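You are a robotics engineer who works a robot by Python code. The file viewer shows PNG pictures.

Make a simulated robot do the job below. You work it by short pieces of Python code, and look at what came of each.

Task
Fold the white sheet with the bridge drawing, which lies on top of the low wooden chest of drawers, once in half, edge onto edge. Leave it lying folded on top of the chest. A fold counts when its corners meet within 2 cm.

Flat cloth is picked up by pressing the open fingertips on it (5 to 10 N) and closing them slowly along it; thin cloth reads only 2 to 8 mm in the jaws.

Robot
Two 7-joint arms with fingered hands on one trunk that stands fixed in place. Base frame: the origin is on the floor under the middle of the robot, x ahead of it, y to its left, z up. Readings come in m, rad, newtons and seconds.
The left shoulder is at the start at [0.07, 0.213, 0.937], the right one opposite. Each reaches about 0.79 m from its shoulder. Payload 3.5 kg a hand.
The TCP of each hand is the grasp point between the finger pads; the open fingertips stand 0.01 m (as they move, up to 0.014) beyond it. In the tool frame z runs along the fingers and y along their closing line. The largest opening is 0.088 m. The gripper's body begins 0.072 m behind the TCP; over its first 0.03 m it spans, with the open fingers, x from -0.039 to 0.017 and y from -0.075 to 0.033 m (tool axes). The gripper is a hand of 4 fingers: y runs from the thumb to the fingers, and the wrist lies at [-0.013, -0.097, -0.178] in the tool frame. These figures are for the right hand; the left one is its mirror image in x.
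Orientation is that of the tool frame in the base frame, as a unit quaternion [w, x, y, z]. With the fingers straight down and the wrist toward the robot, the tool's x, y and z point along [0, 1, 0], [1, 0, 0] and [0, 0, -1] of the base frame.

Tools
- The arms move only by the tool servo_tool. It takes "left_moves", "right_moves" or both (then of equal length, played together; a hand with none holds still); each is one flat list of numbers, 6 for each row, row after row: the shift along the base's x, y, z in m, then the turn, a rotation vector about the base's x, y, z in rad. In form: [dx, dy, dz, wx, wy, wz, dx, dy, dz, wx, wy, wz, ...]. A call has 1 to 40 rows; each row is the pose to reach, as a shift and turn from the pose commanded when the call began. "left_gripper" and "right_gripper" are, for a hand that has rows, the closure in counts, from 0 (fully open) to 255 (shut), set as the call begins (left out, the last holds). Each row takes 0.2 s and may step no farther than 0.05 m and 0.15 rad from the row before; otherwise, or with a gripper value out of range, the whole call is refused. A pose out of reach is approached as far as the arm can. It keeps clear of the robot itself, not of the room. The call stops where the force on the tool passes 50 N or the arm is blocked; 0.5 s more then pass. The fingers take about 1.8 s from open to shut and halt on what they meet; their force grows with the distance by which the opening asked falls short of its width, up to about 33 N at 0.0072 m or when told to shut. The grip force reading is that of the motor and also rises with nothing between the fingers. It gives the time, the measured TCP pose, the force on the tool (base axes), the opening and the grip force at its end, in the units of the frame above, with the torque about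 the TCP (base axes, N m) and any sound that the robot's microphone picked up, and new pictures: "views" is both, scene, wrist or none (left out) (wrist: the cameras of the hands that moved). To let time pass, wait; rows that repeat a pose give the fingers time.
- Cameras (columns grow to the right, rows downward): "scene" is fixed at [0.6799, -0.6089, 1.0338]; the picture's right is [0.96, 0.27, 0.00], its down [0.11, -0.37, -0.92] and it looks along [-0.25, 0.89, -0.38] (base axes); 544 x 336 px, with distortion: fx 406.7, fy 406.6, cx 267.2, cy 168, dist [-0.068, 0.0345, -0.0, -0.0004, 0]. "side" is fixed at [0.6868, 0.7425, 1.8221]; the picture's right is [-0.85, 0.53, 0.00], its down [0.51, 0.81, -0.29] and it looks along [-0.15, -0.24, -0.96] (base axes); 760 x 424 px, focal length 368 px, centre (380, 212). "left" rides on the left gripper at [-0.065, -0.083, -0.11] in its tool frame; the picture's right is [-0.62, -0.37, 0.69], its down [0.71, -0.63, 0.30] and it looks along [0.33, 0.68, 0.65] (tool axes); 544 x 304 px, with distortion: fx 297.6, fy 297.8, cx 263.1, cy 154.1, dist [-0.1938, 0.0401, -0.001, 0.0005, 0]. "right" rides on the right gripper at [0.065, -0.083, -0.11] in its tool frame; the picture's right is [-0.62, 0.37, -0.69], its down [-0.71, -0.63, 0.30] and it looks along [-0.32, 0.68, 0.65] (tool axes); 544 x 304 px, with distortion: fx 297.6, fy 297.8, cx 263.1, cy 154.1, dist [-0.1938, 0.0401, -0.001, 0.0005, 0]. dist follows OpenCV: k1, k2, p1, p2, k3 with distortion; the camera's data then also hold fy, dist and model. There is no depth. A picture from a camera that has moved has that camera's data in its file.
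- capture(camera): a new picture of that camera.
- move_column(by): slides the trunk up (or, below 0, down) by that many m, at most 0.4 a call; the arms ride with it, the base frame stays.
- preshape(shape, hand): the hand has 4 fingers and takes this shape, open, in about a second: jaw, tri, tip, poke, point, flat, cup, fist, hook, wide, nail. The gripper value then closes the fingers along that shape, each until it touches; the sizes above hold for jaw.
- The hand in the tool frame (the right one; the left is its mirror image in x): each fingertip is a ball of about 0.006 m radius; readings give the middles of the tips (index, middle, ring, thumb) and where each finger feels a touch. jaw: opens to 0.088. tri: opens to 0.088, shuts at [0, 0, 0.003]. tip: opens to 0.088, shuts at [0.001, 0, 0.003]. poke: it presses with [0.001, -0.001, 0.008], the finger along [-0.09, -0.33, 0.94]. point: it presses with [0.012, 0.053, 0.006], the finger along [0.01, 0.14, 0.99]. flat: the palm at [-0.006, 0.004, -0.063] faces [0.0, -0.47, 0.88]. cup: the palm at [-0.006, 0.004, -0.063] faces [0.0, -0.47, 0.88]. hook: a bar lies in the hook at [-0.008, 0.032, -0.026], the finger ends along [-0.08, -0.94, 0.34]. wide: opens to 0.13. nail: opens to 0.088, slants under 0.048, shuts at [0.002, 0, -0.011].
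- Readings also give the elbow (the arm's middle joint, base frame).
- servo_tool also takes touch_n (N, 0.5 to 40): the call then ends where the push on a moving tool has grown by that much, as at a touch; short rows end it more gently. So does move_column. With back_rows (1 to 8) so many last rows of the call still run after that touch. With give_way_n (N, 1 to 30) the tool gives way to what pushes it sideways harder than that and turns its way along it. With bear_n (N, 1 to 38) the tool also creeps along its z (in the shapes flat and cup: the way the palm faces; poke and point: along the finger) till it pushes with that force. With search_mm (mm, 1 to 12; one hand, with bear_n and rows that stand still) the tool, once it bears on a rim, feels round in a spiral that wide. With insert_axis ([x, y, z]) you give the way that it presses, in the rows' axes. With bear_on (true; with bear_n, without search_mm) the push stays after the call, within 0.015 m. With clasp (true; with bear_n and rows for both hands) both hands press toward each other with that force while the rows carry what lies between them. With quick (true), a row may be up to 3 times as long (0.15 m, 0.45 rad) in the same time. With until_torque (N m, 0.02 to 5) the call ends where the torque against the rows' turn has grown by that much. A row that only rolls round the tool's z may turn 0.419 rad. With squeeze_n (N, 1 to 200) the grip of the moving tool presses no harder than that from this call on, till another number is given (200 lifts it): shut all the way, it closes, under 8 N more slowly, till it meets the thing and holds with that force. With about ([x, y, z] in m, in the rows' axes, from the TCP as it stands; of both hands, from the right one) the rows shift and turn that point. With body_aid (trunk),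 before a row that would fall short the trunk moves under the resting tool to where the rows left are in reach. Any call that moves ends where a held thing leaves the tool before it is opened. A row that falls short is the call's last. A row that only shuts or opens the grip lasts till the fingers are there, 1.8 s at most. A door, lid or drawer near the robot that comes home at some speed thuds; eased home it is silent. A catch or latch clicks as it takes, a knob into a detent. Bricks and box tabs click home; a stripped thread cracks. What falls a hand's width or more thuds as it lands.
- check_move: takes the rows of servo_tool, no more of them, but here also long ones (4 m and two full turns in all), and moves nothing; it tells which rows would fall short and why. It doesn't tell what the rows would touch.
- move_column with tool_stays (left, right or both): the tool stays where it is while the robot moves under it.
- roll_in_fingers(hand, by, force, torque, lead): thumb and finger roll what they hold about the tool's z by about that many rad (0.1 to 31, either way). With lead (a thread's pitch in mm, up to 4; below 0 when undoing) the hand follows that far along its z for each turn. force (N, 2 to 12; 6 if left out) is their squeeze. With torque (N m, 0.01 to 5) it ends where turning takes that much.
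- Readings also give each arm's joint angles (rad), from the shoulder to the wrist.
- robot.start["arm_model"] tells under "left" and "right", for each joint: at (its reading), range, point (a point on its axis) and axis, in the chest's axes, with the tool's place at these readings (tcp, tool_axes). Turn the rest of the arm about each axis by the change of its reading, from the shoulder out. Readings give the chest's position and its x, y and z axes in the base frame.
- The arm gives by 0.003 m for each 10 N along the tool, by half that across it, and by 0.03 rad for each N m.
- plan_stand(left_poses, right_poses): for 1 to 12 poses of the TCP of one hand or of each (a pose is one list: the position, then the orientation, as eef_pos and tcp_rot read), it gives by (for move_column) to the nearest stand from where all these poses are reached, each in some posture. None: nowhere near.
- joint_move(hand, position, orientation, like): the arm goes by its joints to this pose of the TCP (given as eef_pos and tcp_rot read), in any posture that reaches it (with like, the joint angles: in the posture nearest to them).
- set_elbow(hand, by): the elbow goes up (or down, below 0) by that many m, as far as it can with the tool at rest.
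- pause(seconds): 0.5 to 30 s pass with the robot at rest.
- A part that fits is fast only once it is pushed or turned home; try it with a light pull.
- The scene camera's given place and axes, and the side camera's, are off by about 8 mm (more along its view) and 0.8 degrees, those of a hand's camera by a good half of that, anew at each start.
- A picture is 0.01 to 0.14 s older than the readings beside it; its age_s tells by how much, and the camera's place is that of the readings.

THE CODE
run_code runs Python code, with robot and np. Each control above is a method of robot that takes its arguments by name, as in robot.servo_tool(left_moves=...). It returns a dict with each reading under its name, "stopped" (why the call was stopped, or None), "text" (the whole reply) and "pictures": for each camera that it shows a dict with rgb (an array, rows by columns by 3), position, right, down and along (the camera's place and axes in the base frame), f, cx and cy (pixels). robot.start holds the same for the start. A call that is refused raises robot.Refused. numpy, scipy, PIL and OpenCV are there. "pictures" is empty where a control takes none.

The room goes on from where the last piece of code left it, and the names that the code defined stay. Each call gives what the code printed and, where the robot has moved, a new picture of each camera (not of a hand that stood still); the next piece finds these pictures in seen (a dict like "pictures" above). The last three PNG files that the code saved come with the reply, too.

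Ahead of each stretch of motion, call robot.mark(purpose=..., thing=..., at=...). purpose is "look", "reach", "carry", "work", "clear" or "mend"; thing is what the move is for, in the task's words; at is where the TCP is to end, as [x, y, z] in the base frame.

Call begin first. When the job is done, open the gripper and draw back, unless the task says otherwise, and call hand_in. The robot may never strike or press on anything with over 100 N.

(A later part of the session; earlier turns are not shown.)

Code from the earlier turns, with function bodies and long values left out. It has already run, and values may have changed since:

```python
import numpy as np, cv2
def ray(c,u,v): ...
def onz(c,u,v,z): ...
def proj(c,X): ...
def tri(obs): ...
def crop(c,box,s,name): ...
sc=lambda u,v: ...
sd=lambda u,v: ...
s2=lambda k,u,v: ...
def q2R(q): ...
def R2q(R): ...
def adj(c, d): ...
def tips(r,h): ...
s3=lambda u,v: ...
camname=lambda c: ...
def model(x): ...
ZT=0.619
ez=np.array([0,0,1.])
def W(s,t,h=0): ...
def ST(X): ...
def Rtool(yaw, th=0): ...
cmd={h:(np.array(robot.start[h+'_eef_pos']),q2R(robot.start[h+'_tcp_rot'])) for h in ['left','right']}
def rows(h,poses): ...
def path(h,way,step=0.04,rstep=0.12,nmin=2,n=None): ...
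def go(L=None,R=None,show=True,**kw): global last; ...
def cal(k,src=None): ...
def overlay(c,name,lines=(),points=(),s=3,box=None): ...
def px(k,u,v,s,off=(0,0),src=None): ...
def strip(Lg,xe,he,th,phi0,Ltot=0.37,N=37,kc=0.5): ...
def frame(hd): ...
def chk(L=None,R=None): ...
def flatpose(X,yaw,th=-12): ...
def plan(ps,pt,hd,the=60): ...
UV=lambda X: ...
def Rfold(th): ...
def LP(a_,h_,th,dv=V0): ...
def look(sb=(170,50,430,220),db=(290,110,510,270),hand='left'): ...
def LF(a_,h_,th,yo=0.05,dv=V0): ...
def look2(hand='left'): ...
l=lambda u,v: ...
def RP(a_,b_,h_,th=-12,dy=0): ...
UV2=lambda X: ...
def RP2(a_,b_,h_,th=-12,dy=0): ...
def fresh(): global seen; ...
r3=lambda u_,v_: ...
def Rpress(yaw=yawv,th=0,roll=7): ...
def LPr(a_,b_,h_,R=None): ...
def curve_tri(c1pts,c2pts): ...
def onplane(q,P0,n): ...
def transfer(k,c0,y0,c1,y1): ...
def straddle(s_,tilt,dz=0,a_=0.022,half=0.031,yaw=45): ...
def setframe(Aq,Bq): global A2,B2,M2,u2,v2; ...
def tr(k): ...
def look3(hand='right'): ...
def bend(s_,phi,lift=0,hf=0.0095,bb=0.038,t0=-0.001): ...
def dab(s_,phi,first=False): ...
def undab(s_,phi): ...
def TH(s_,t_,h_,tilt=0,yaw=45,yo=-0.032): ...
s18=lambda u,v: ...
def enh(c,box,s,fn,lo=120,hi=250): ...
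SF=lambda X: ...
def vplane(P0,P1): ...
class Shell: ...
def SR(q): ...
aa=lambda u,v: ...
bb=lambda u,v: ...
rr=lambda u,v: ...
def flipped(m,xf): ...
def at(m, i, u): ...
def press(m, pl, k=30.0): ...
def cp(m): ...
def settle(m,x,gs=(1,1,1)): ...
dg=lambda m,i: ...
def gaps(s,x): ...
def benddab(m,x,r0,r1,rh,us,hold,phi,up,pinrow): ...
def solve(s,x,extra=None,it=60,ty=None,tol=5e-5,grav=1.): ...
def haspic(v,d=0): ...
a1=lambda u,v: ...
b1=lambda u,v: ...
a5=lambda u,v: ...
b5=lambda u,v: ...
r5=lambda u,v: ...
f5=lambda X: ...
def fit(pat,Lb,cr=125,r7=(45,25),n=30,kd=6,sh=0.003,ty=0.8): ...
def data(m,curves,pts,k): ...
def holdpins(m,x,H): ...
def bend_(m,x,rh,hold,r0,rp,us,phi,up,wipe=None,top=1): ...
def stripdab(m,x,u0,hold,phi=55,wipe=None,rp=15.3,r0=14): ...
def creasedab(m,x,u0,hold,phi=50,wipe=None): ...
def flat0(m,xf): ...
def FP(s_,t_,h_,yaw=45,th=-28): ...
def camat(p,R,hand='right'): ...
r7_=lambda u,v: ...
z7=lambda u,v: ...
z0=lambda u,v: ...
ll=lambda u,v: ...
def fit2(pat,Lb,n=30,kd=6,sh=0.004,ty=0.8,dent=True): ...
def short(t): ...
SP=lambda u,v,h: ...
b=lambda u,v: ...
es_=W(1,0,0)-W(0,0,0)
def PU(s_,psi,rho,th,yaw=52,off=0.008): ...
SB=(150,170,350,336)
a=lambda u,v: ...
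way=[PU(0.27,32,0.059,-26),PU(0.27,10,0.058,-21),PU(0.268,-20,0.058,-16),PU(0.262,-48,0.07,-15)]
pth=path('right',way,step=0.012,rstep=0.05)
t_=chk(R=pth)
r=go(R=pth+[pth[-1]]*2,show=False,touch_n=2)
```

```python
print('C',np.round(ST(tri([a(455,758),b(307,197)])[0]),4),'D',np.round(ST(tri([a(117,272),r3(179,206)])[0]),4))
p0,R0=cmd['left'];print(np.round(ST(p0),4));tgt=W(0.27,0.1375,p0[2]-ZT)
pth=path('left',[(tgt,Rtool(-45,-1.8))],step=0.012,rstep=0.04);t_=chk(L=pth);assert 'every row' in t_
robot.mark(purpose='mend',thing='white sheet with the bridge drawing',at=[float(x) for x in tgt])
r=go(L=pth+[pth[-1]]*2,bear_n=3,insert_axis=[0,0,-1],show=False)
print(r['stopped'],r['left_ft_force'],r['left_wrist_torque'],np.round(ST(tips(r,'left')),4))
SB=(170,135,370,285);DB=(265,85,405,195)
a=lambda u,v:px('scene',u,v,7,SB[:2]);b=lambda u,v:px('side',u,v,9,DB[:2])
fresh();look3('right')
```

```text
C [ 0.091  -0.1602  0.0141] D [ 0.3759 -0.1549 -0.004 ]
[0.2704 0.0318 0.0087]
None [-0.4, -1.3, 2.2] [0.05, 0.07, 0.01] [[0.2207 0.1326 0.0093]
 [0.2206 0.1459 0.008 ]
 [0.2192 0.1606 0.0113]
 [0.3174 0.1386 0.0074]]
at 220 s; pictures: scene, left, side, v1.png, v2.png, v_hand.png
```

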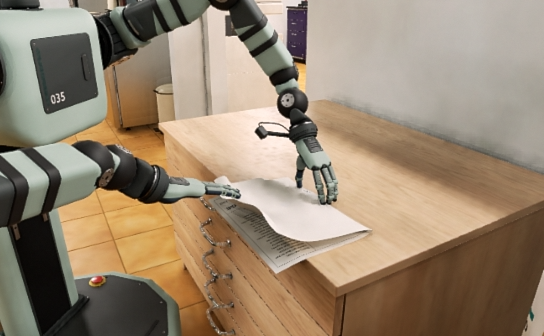

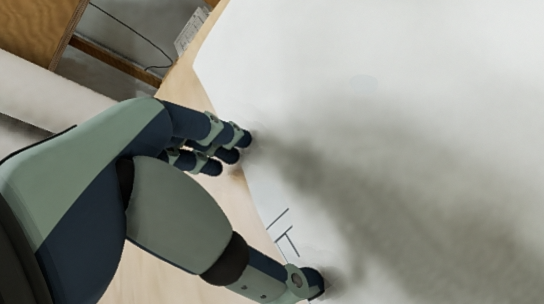

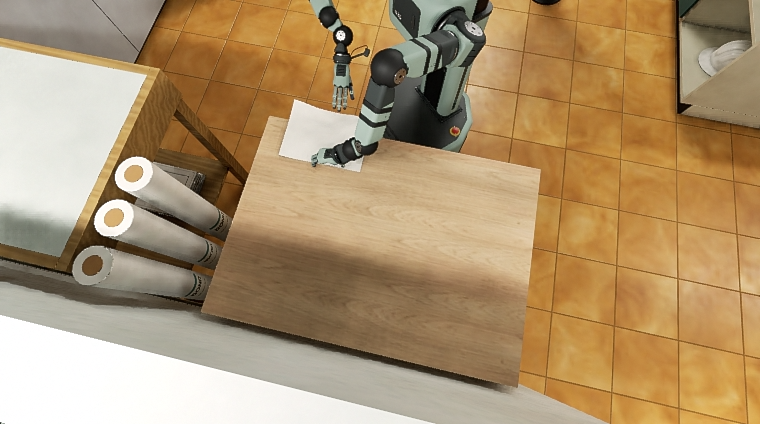

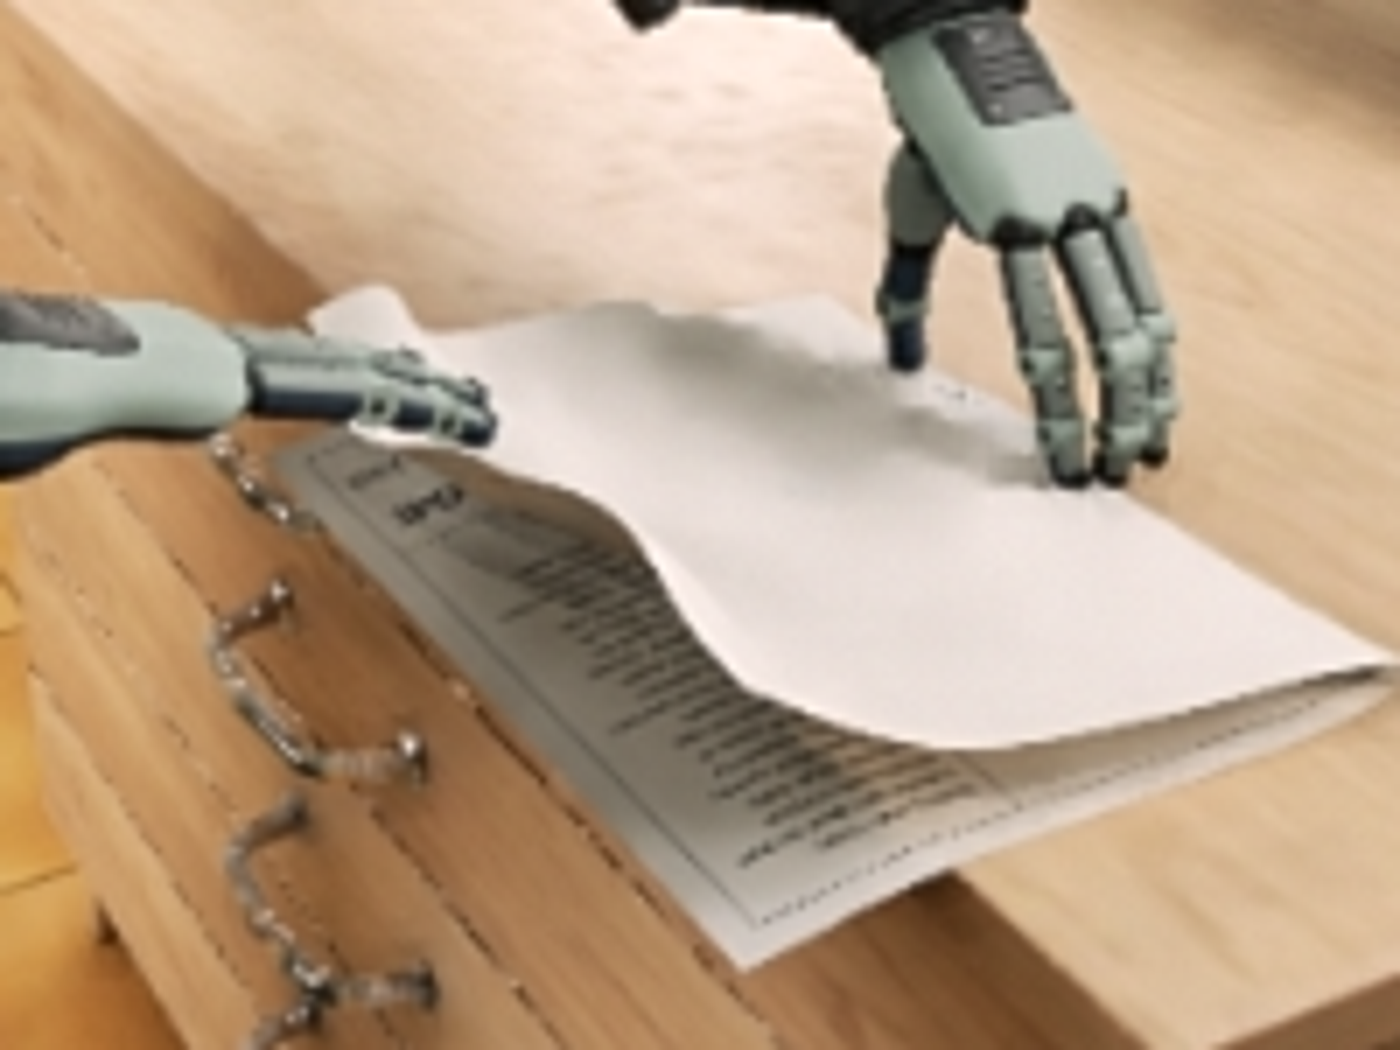

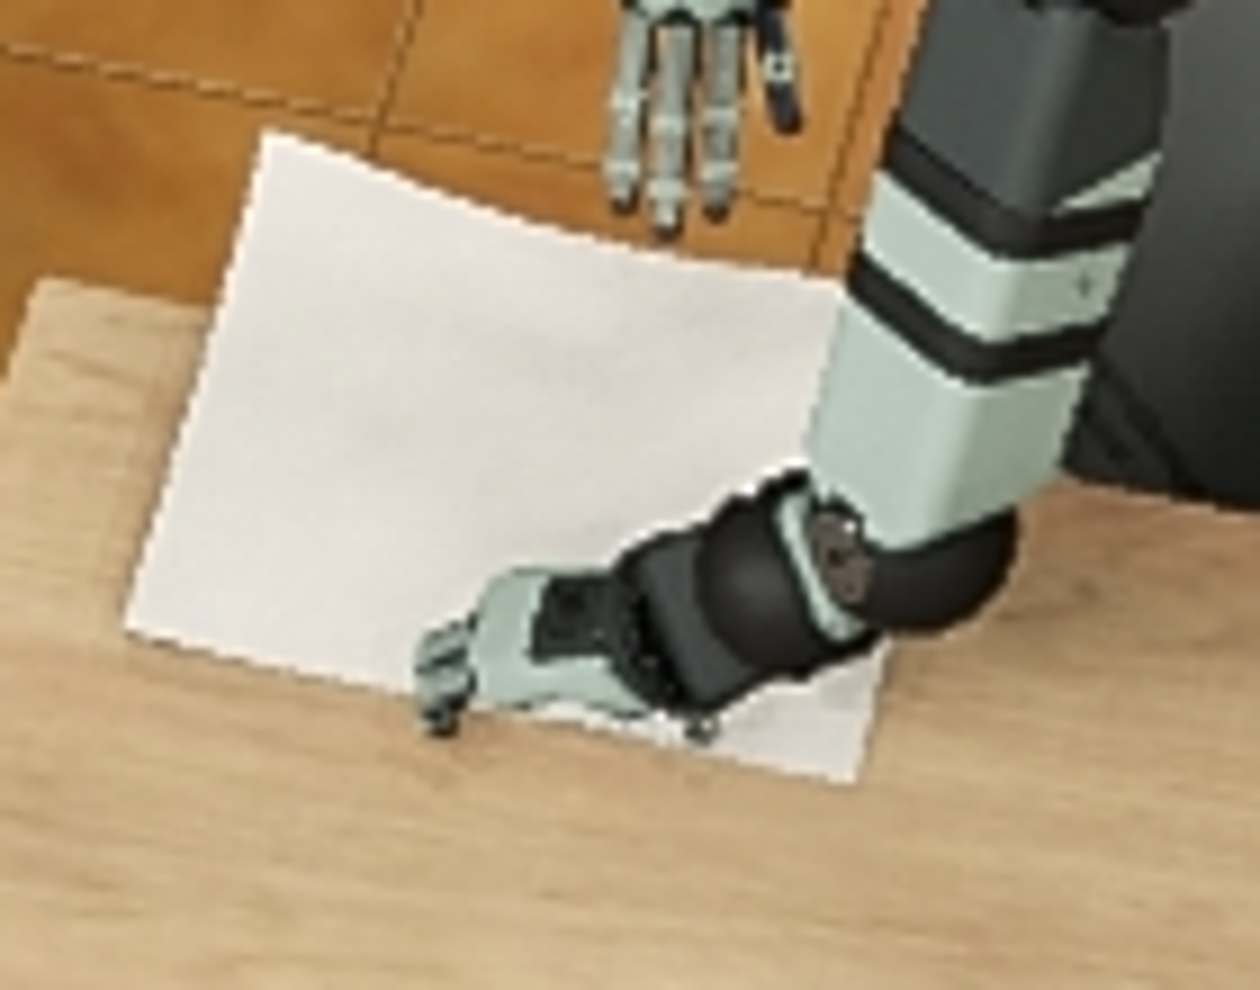

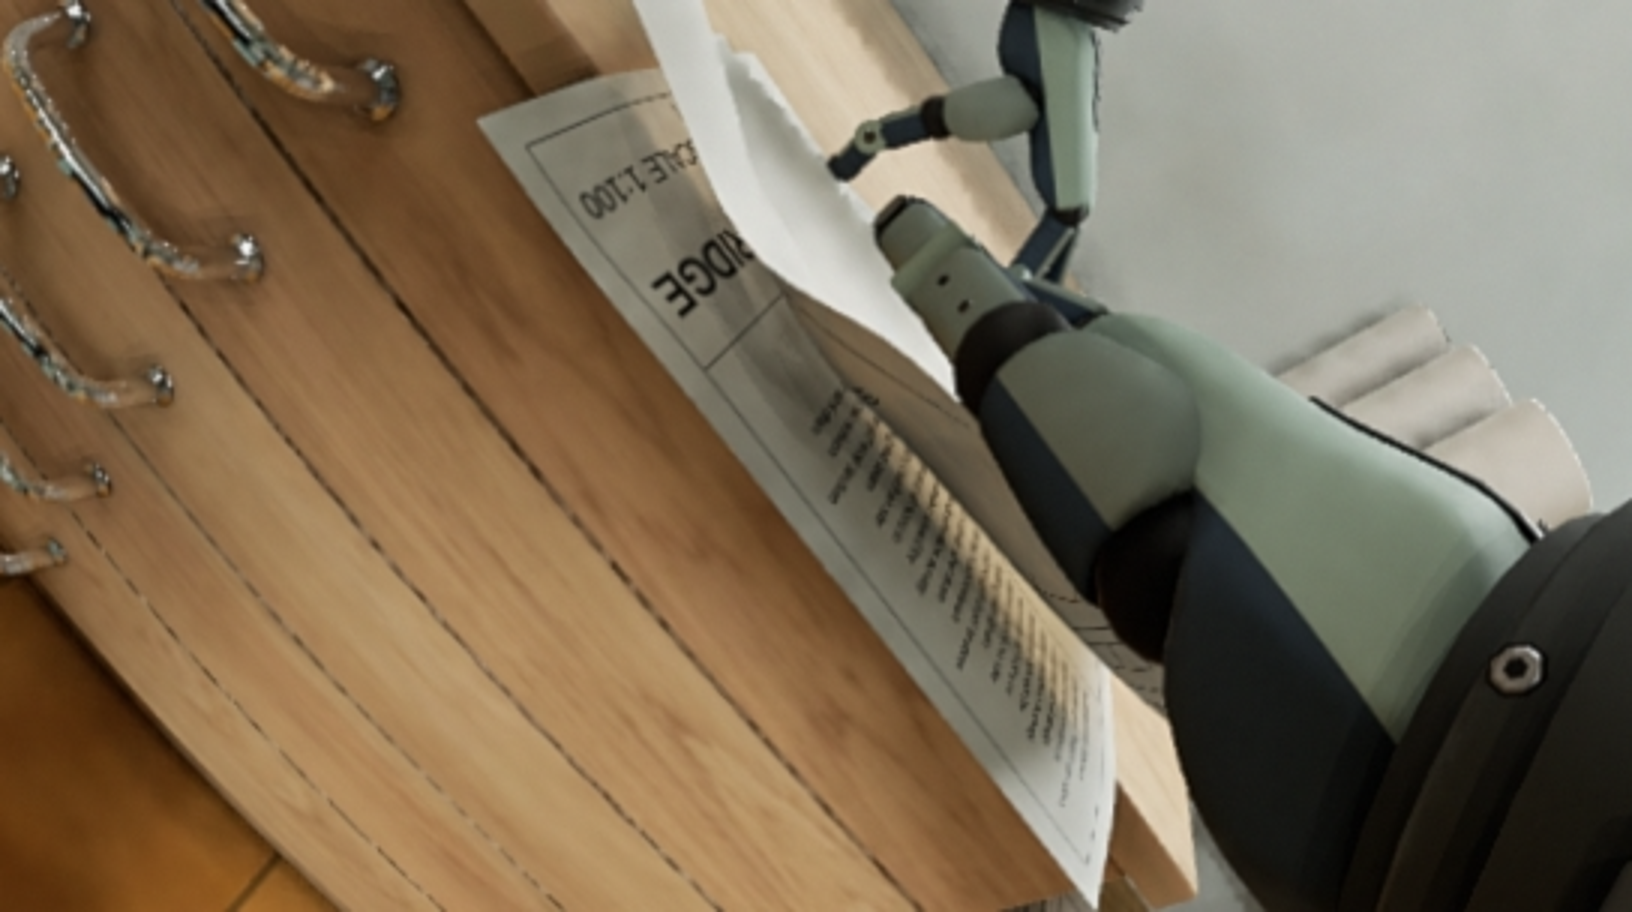

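```python
p0,R0=cmd['left']
way=[(p0+ez*0.025,Rtool(-45)),(W(0.26,0.13,0.065),Rtool(-45))]
robot.mark(purpose='mend',thing='white sheet with the bridge drawing',at=[float(x) for x in way[-1][0]])
r=go(L=path('left',way,step=0.01),show=False);print(r['stopped'],r['left_ft_force'])
r=robot.pause(seconds=3)
fresh();look3('right')
```

```text
None [0.9, -0.4, 0.4]
at 225 s; pictures: scene, left, side, v1.png, v2.png, v_hand.png
```

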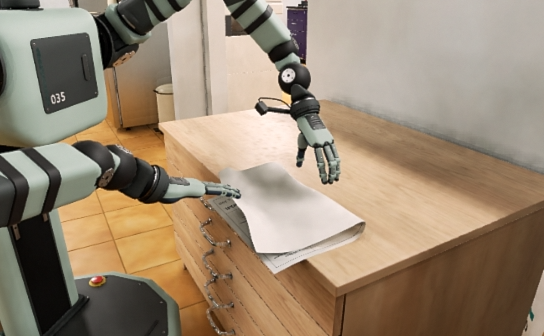

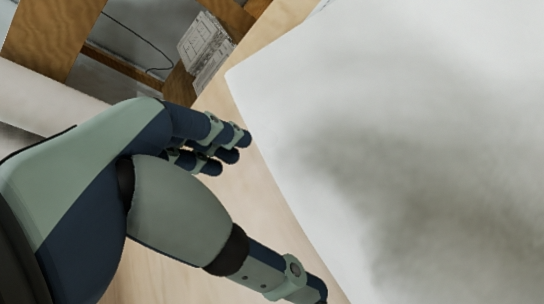

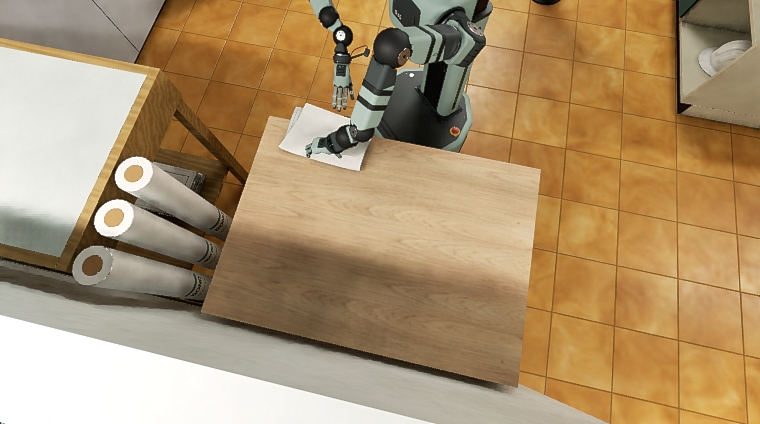

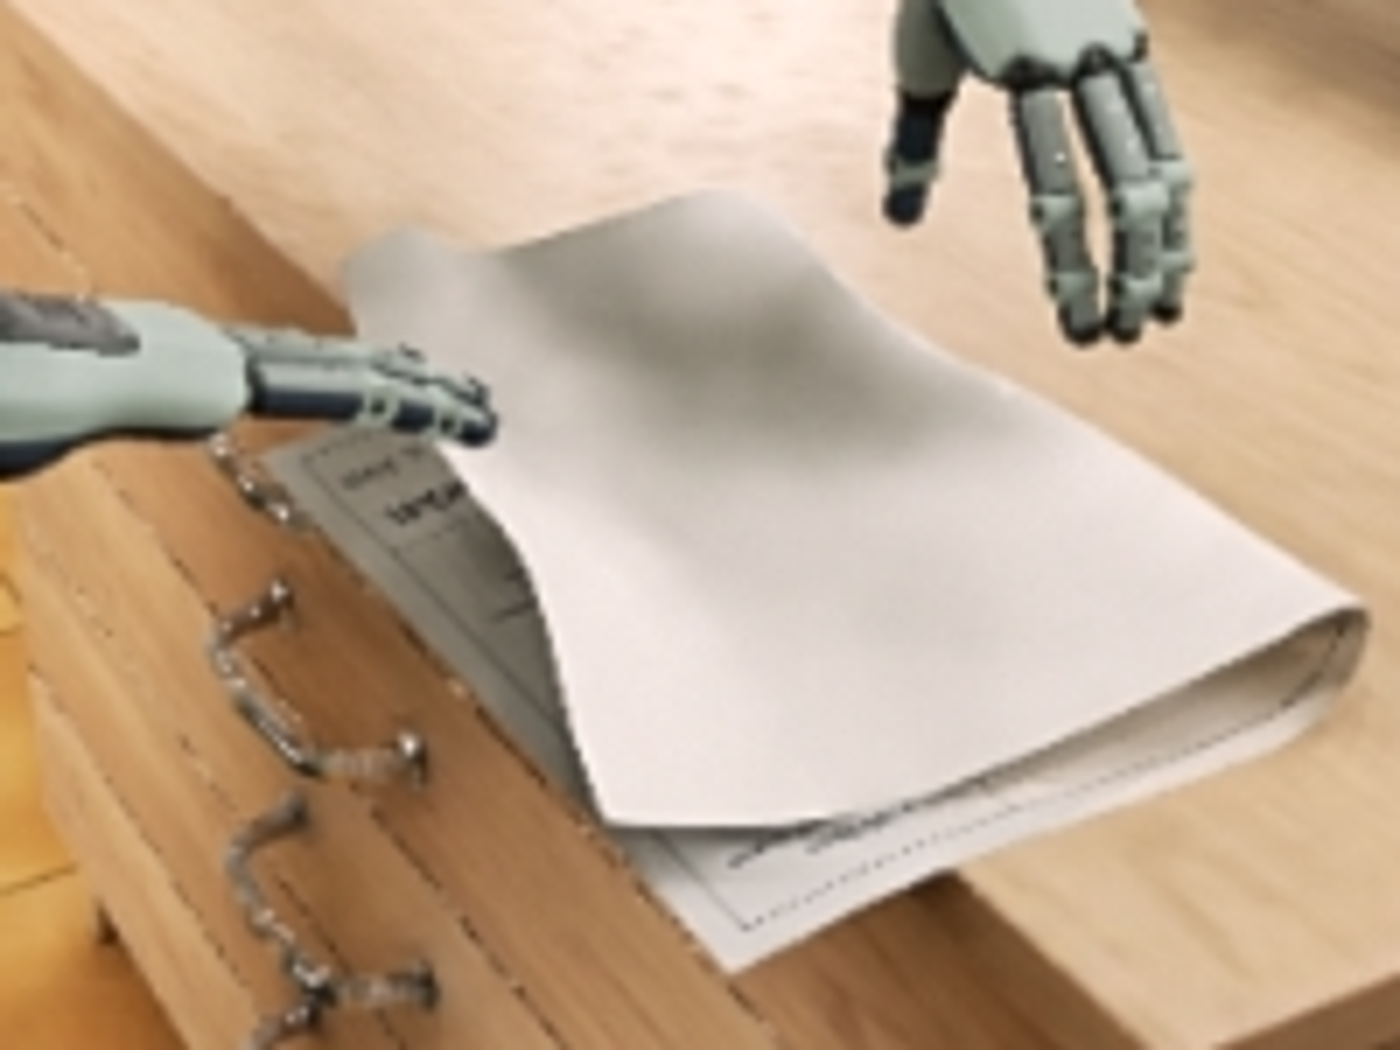

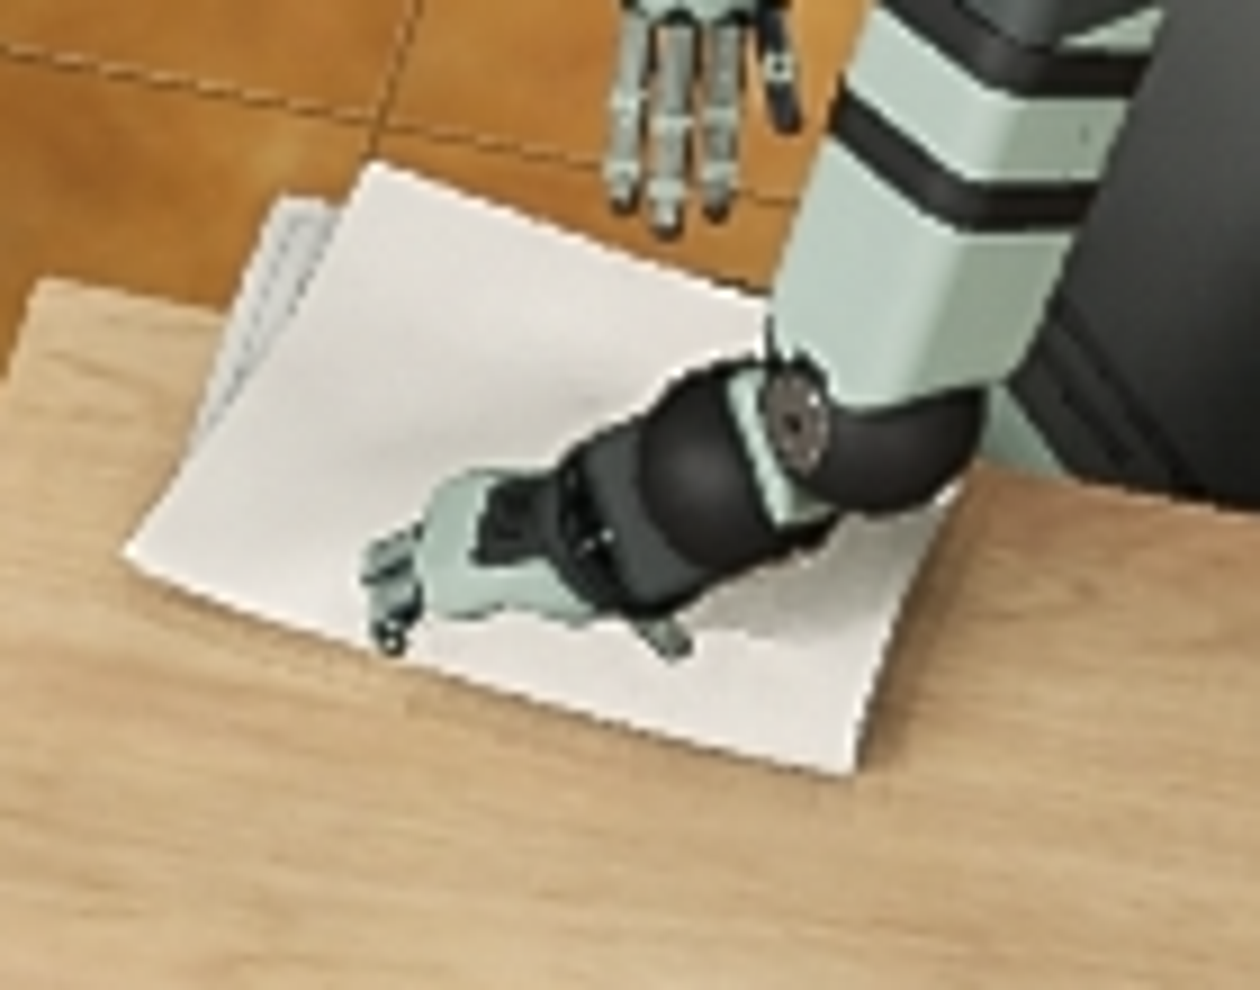

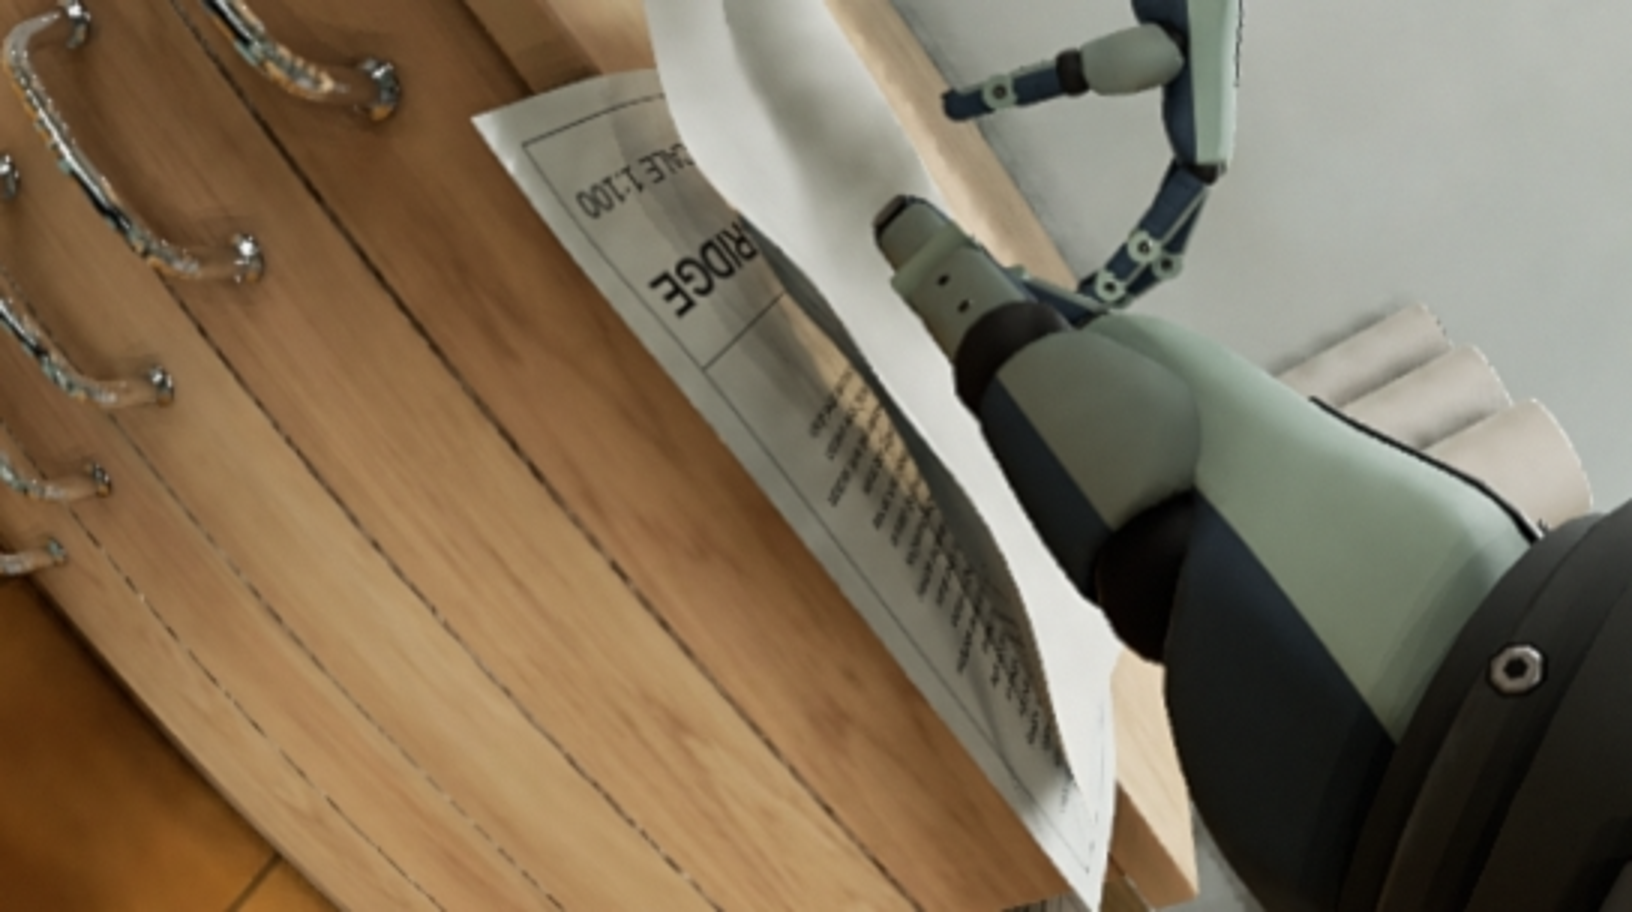

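```python
fresh();S10={k:seen[k] for k in seen};P10={}
for n,o in dict(A=[r3(472,118),a(262,458)],B=[r3(1097,912),a(733,972),b(280,198)],C=[r3(1073,785),a(606,822),b(373,160)],K2=[a(1366,612),b(123,552),l(672,222)]).items():
    X,e=tri(o);P10[n]=X;print(n,np.round(ST(X),4),e)
pl=(P10['B'],es_)
print('B side',[np.round(ST(onplane(a(*q),*pl))*1e3)[1:].tolist() for q in [(733,972),(840,918),(950,872),(1100,815),(1200,778),(1270,750),(1320,712),(1355,665),(1368,625)]])
pl=vplane(P10['C'],P10['K2'])
print('C side',[np.round(ST(onplane(a(*q),*pl))*1e3).tolist() for q in [(606,822),(700,826),(790,823),(880,807),(980,775),(1100,718),(1200,672),(1280,635),(1340,608)]])
crop(seen['scene'],(320,195,380,255),20,'v1.png');crop(seen['scene'],(205,150,305,210),14,'v2.png');crop(seen['left'],(0,0,544,304),3,'v_hand.png')
```

```text
A [ 0.3811 -0.0612 -0.0097] [np.float64(0.0003), np.float64(0.0003)]
B [ 0.0834 -0.0607 -0.0092] [np.float64(0.0014), np.float64(0.0006), np.float64(0.0014)]
C [ 0.132  -0.0671  0.0116] [np.float64(0.0117), np.float64(0.0054), np.float64(0.0101)]
K2 [0.0829 0.1263 0.0332] [np.float64(0.0002), np.float64(0.0011), np.float64(0.0011)]
B side [[-61.0, -9.0], [-32.0, -4.0], [-1.0, -2.0], [44.0, -1.0], [76.0, -1.0], [98.0, 0.0], [114.0, 7.0], [125.0, 18.0], [128.0, 29.0]]
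C side [[132.0, -69.0, 6.0], [127.0, -46.0, 0.0], [121.0, -23.0, -3.0], [115.0, -1.0, -2.0], [109.0, 25.0, 2.0], [101.0, 56.0, 14.0], [94.0, 82.0, 23.0], [89.0, 103.0, 30.0], [85.0, 119.0, 36.0]]
at 225 s; pictures: v1.png, v2.png, v_hand.png
```

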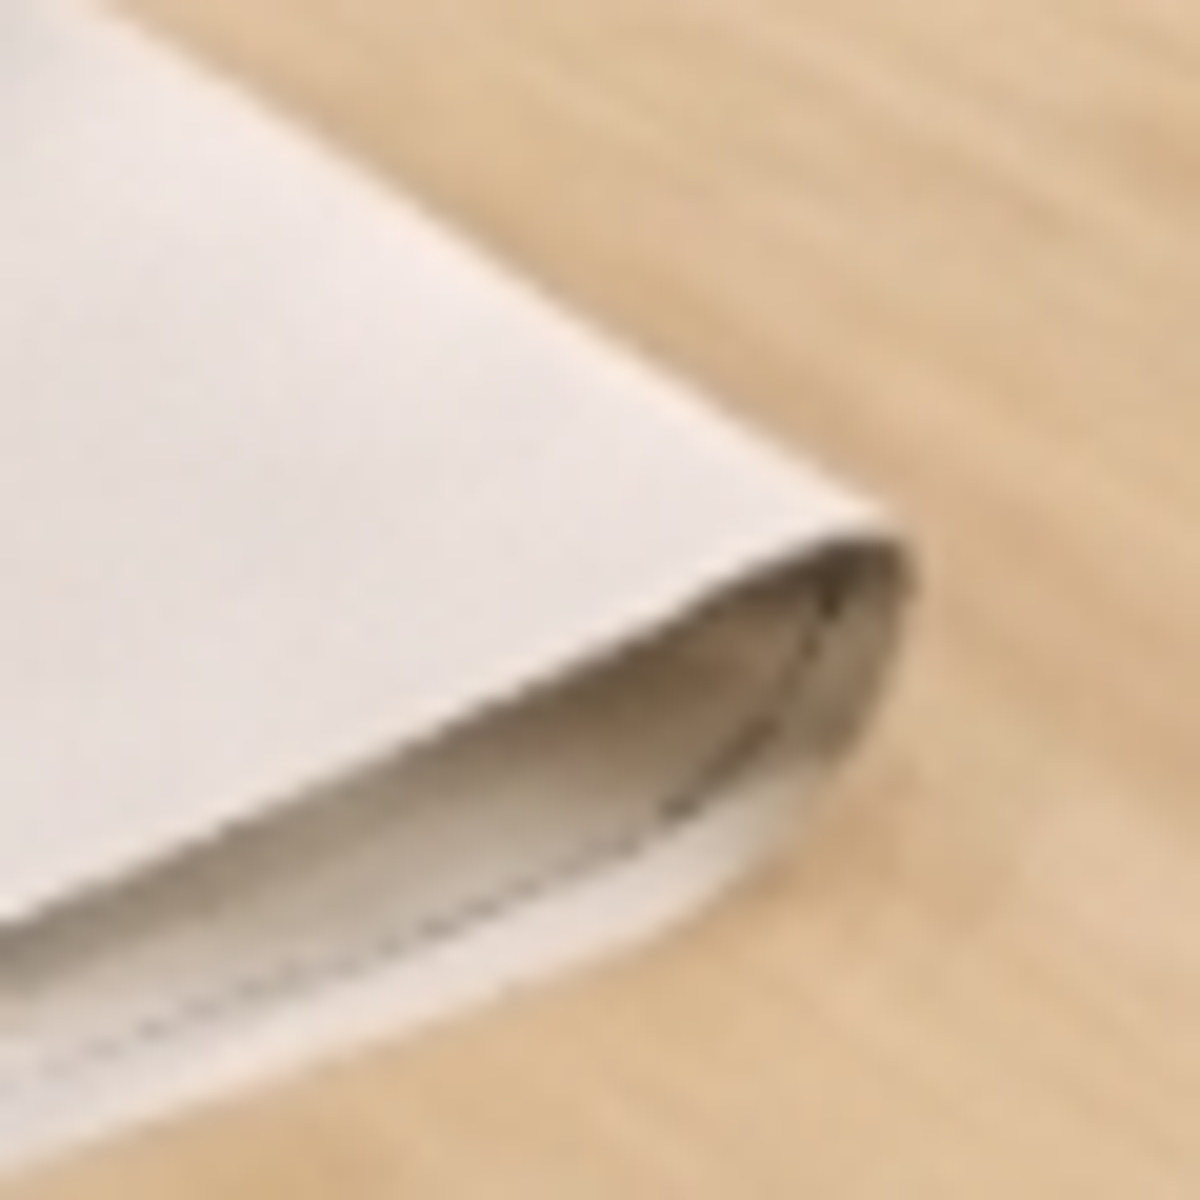

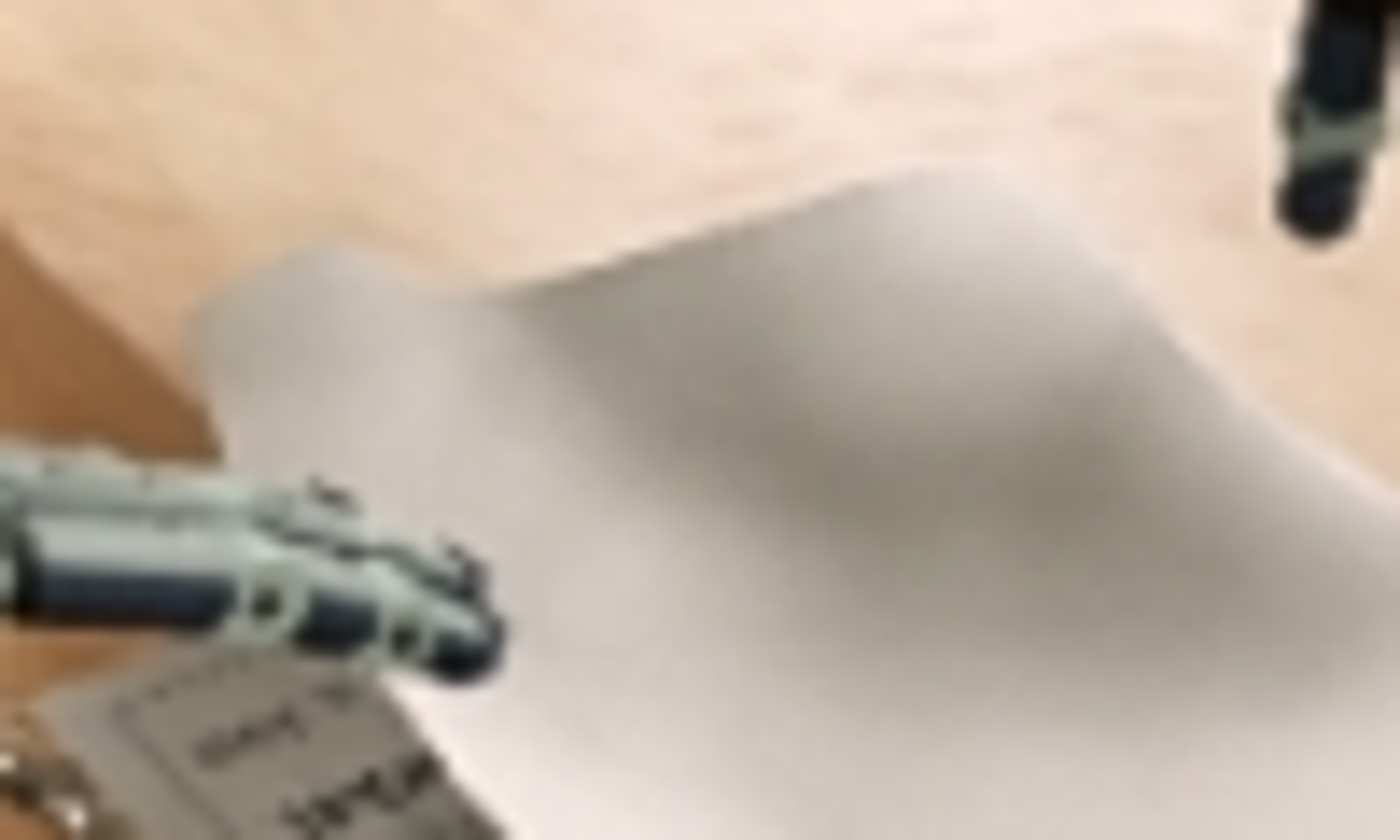

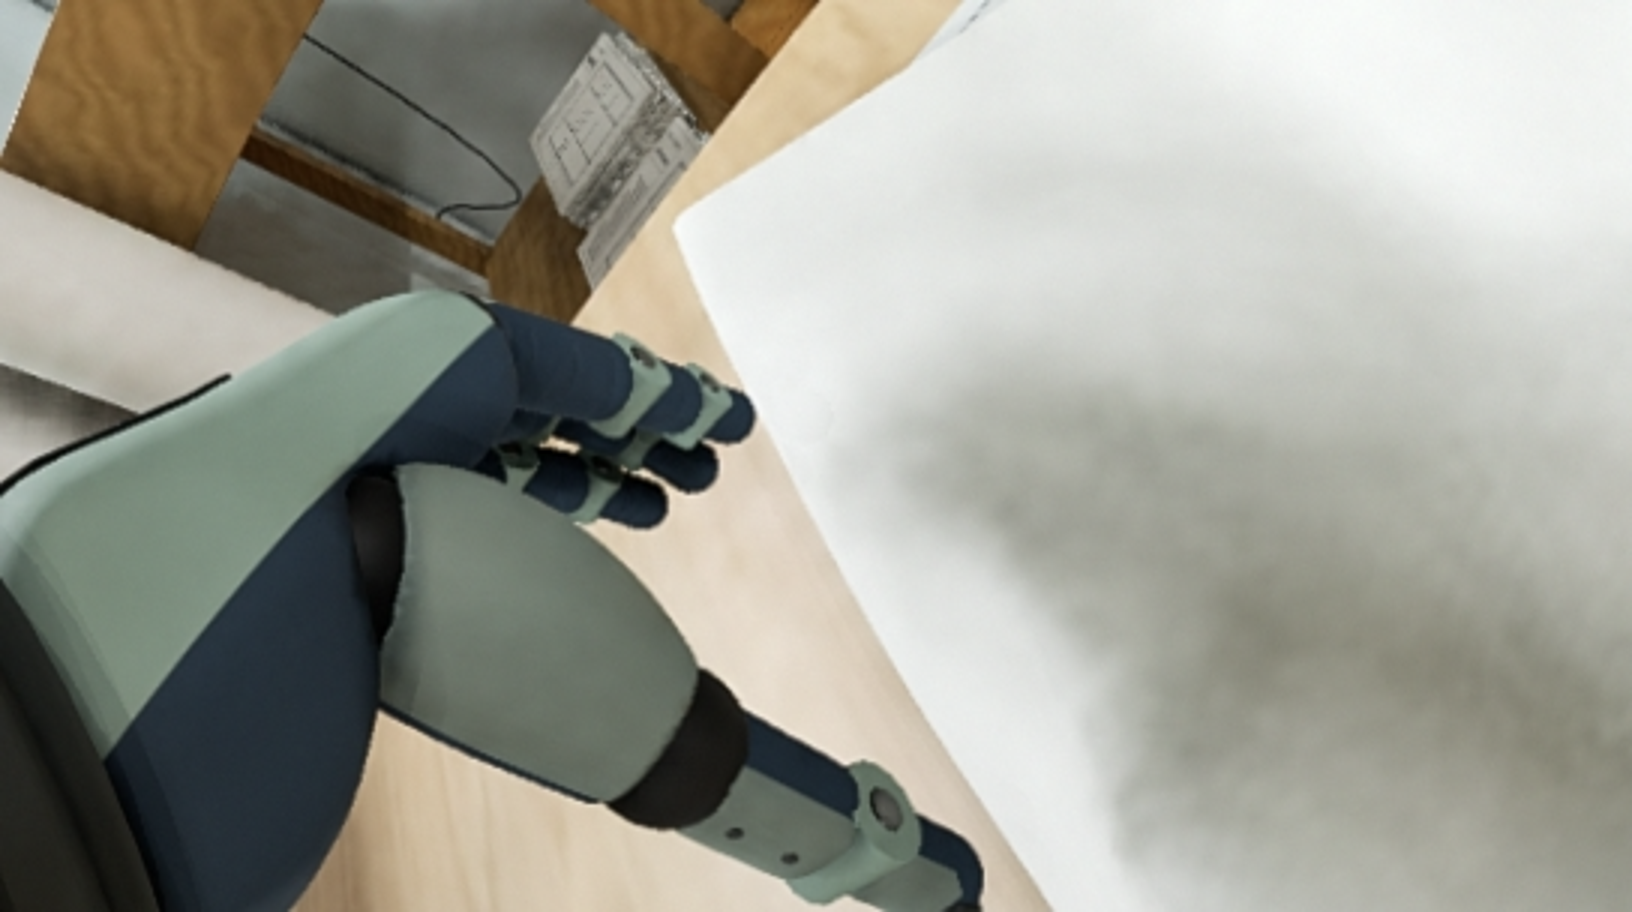

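```python
fresh()
def ctri(c1,c2):
    c2=[ray(*q) for q in c2];out=[]
    for q in c1:
        o,d=ray(*q);best=None
        for i in range(len(c2)-1):
            for k in np.linspace(0,1,30):
                o2=c2[i][0];d2=c2[i][1]*(1-k)+c2[i+1][1]*k;n=np.cross(d,d2);n/=np.linalg.norm(n);e=abs((o2-o)@n)
                if best is None or e<best[0]:best=(e,o+d*np.linalg.lstsq(np.c_[d,-d2],o2-o,rcond=None)[0][0])
        out.append(np.r_[ST(best[1]),best[0]])
    return np.round(np.array(out)*1e3).astype(int)
X,e=tri([a(606,822),b(373,160)]);P10['C']=X;print('C',np.round(ST(X),4),e)
print(ctri([a(*q) for q in [(340,268),(405,228),(480,250),(540,240),(600,222),(660,200),(700,190),(750,197),(790,225)]],[b(*q) for q in [(855,775),(862,720),(880,660),(920,570),(965,490),(1030,375)]]))
pl=vplane(P10['C'],P10['K2'])
print('C side',[np.round(ST(onplane(a(*q),*pl))*1e3).tolist() for q in [(606,822),(700,826),(790,823),(880,807),(980,775),(1100,718),(1200,672),(1280,635),(1340,608)]])
print('crease',[np.round(ST(onz(*b(*q),ZT+0.02))*1e3).tolist() for q in [(123,552),(230,608),(400,660),(560,712),(700,748),(855,775)]])
look3(None)
```

```text
C [ 0.1232 -0.0738  0.0131] [np.float64(0.0002), np.float64(0.0002)]
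[[412 -19  36   1]
 [409   3  46   1]
 [400  26  37   0]
 [396  46  38   1]
 [392  66  42   0]
 [389  87  46   0]
 [387 102  48   0]
 [384 119  43   0]
 [381 134  30   0]]
C side [[123.0, -74.0, 13.0], [119.0, -50.0, 7.0], [114.0, -28.0, 3.0], [109.0, -4.0, 2.0], [104.0, 22.0, 6.0], [98.0, 53.0, 16.0], [92.0, 80.0, 25.0], [88.0, 102.0, 31.0], [84.0, 118.0, 36.0]]
crease [[78.0, 122.0, 20.0], [126.0, 136.0, 20.0], [197.0, 143.0, 20.0], [264.0, 151.0, 20.0], [321.0, 154.0, 20.0], [382.0, 152.0, 20.0]]
at 225 s; pictures: v1.png, v2.png
```

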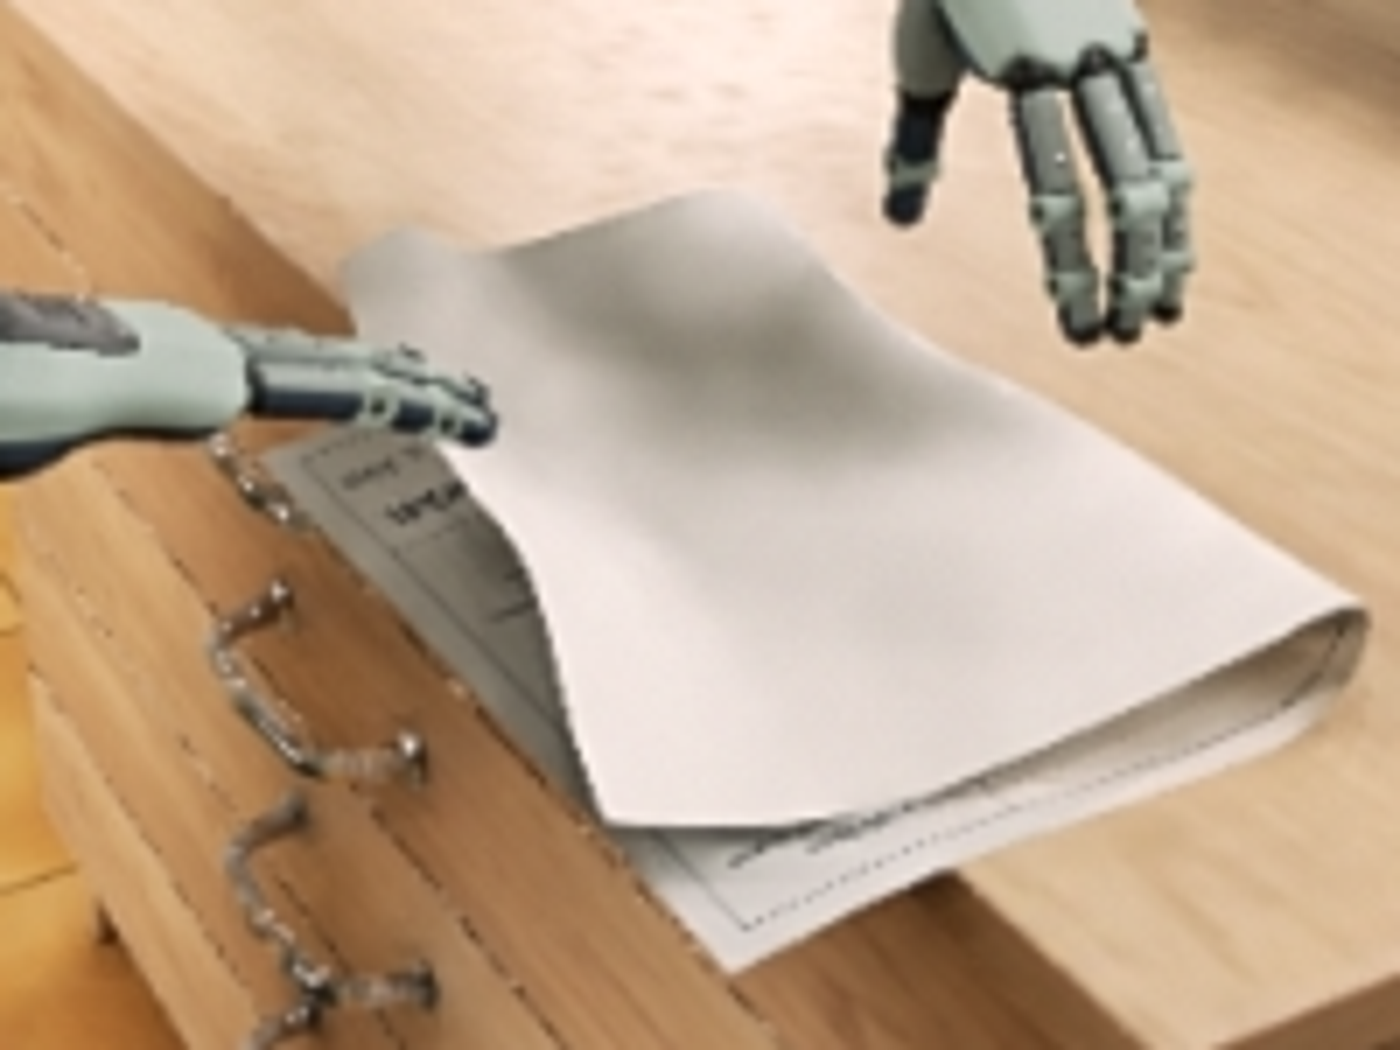

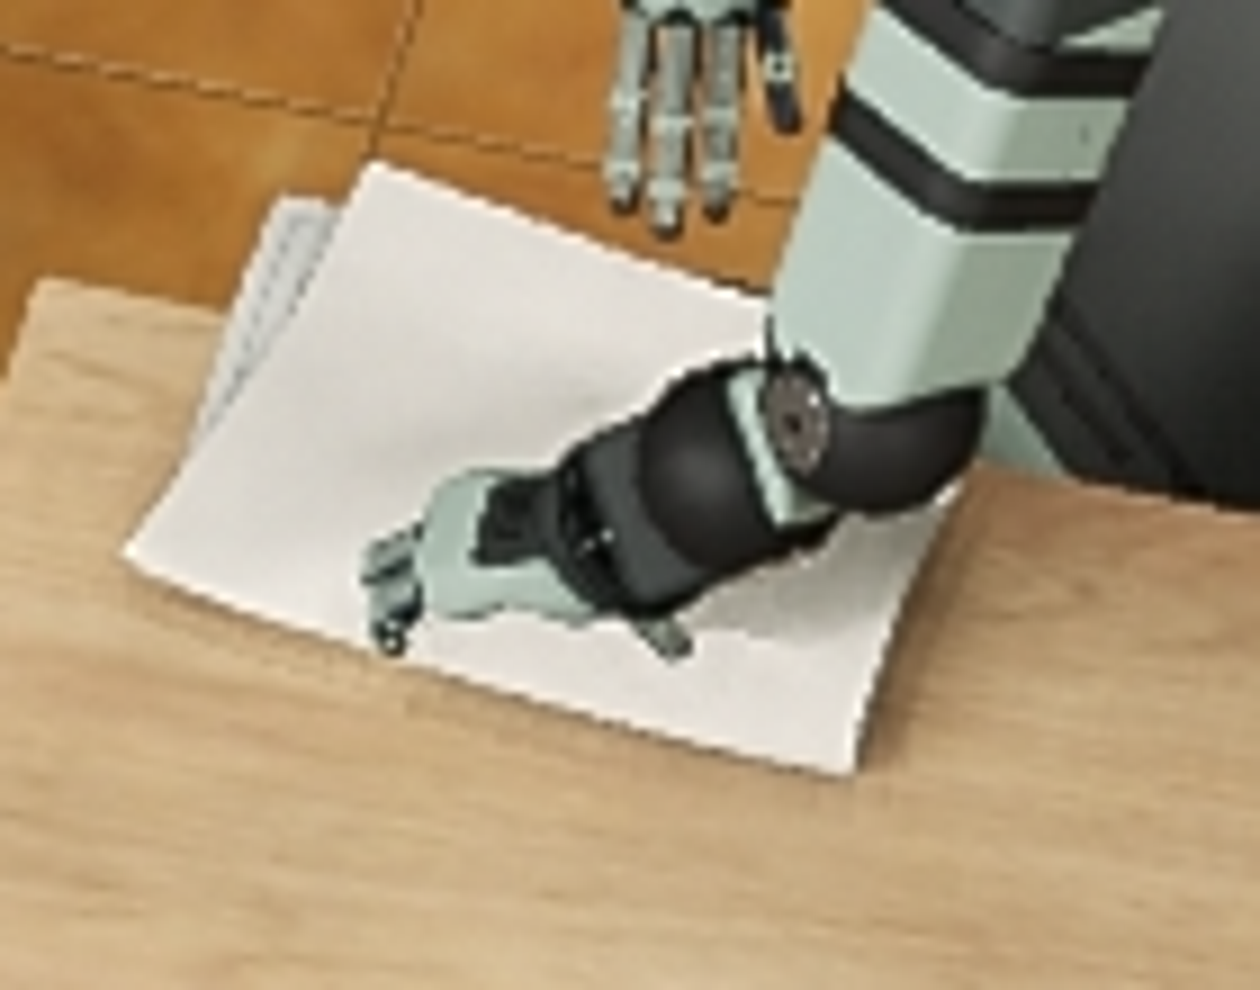

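```python
Rl=Rtool(-45,-1.5)
Lw=[(W(0.238,0.127,0.04),Rl),(W(0.233,0.130,0.013),Rl)]
Lp=path('left',Lw,n=8);Rp=path('right',[FP(0.2,-0.04,0.075,52,-14),FP(0.147,-0.01,0.07,52,-12)],n=8)
t_=chk(L=Lp,R=Rp);print(short(t_));assert 'every row' in t_
robot.mark(purpose='mend',thing='white sheet with the bridge drawing',at=[float(x) for x in W(0.233,0.13,0.01)])
r=go(L=Lp,R=Rp,show=False)
r=go(L=[(W(0.233,0.131,0.011),Rl)]*4,bear_n=3,insert_axis=[0,0,-1],show=False)
print(r['stopped'],r['left_ft_force'],r['left_wrist_torque'],np.round(ST(tips(r,'left')),4))
fresh();look3('right')
```

```text
ok
None [-0.3, -0.4, 3.3] [0.03, 0.02, -0.05] [[0.1824 0.1254 0.0087]
 [0.1824 0.1387 0.0073]
 [0.181  0.1534 0.0105]
 [0.2836 0.1296 0.0068]]
at 229 s; pictures: scene, right, left, side, v1.png, v2.png, v_hand.png
```

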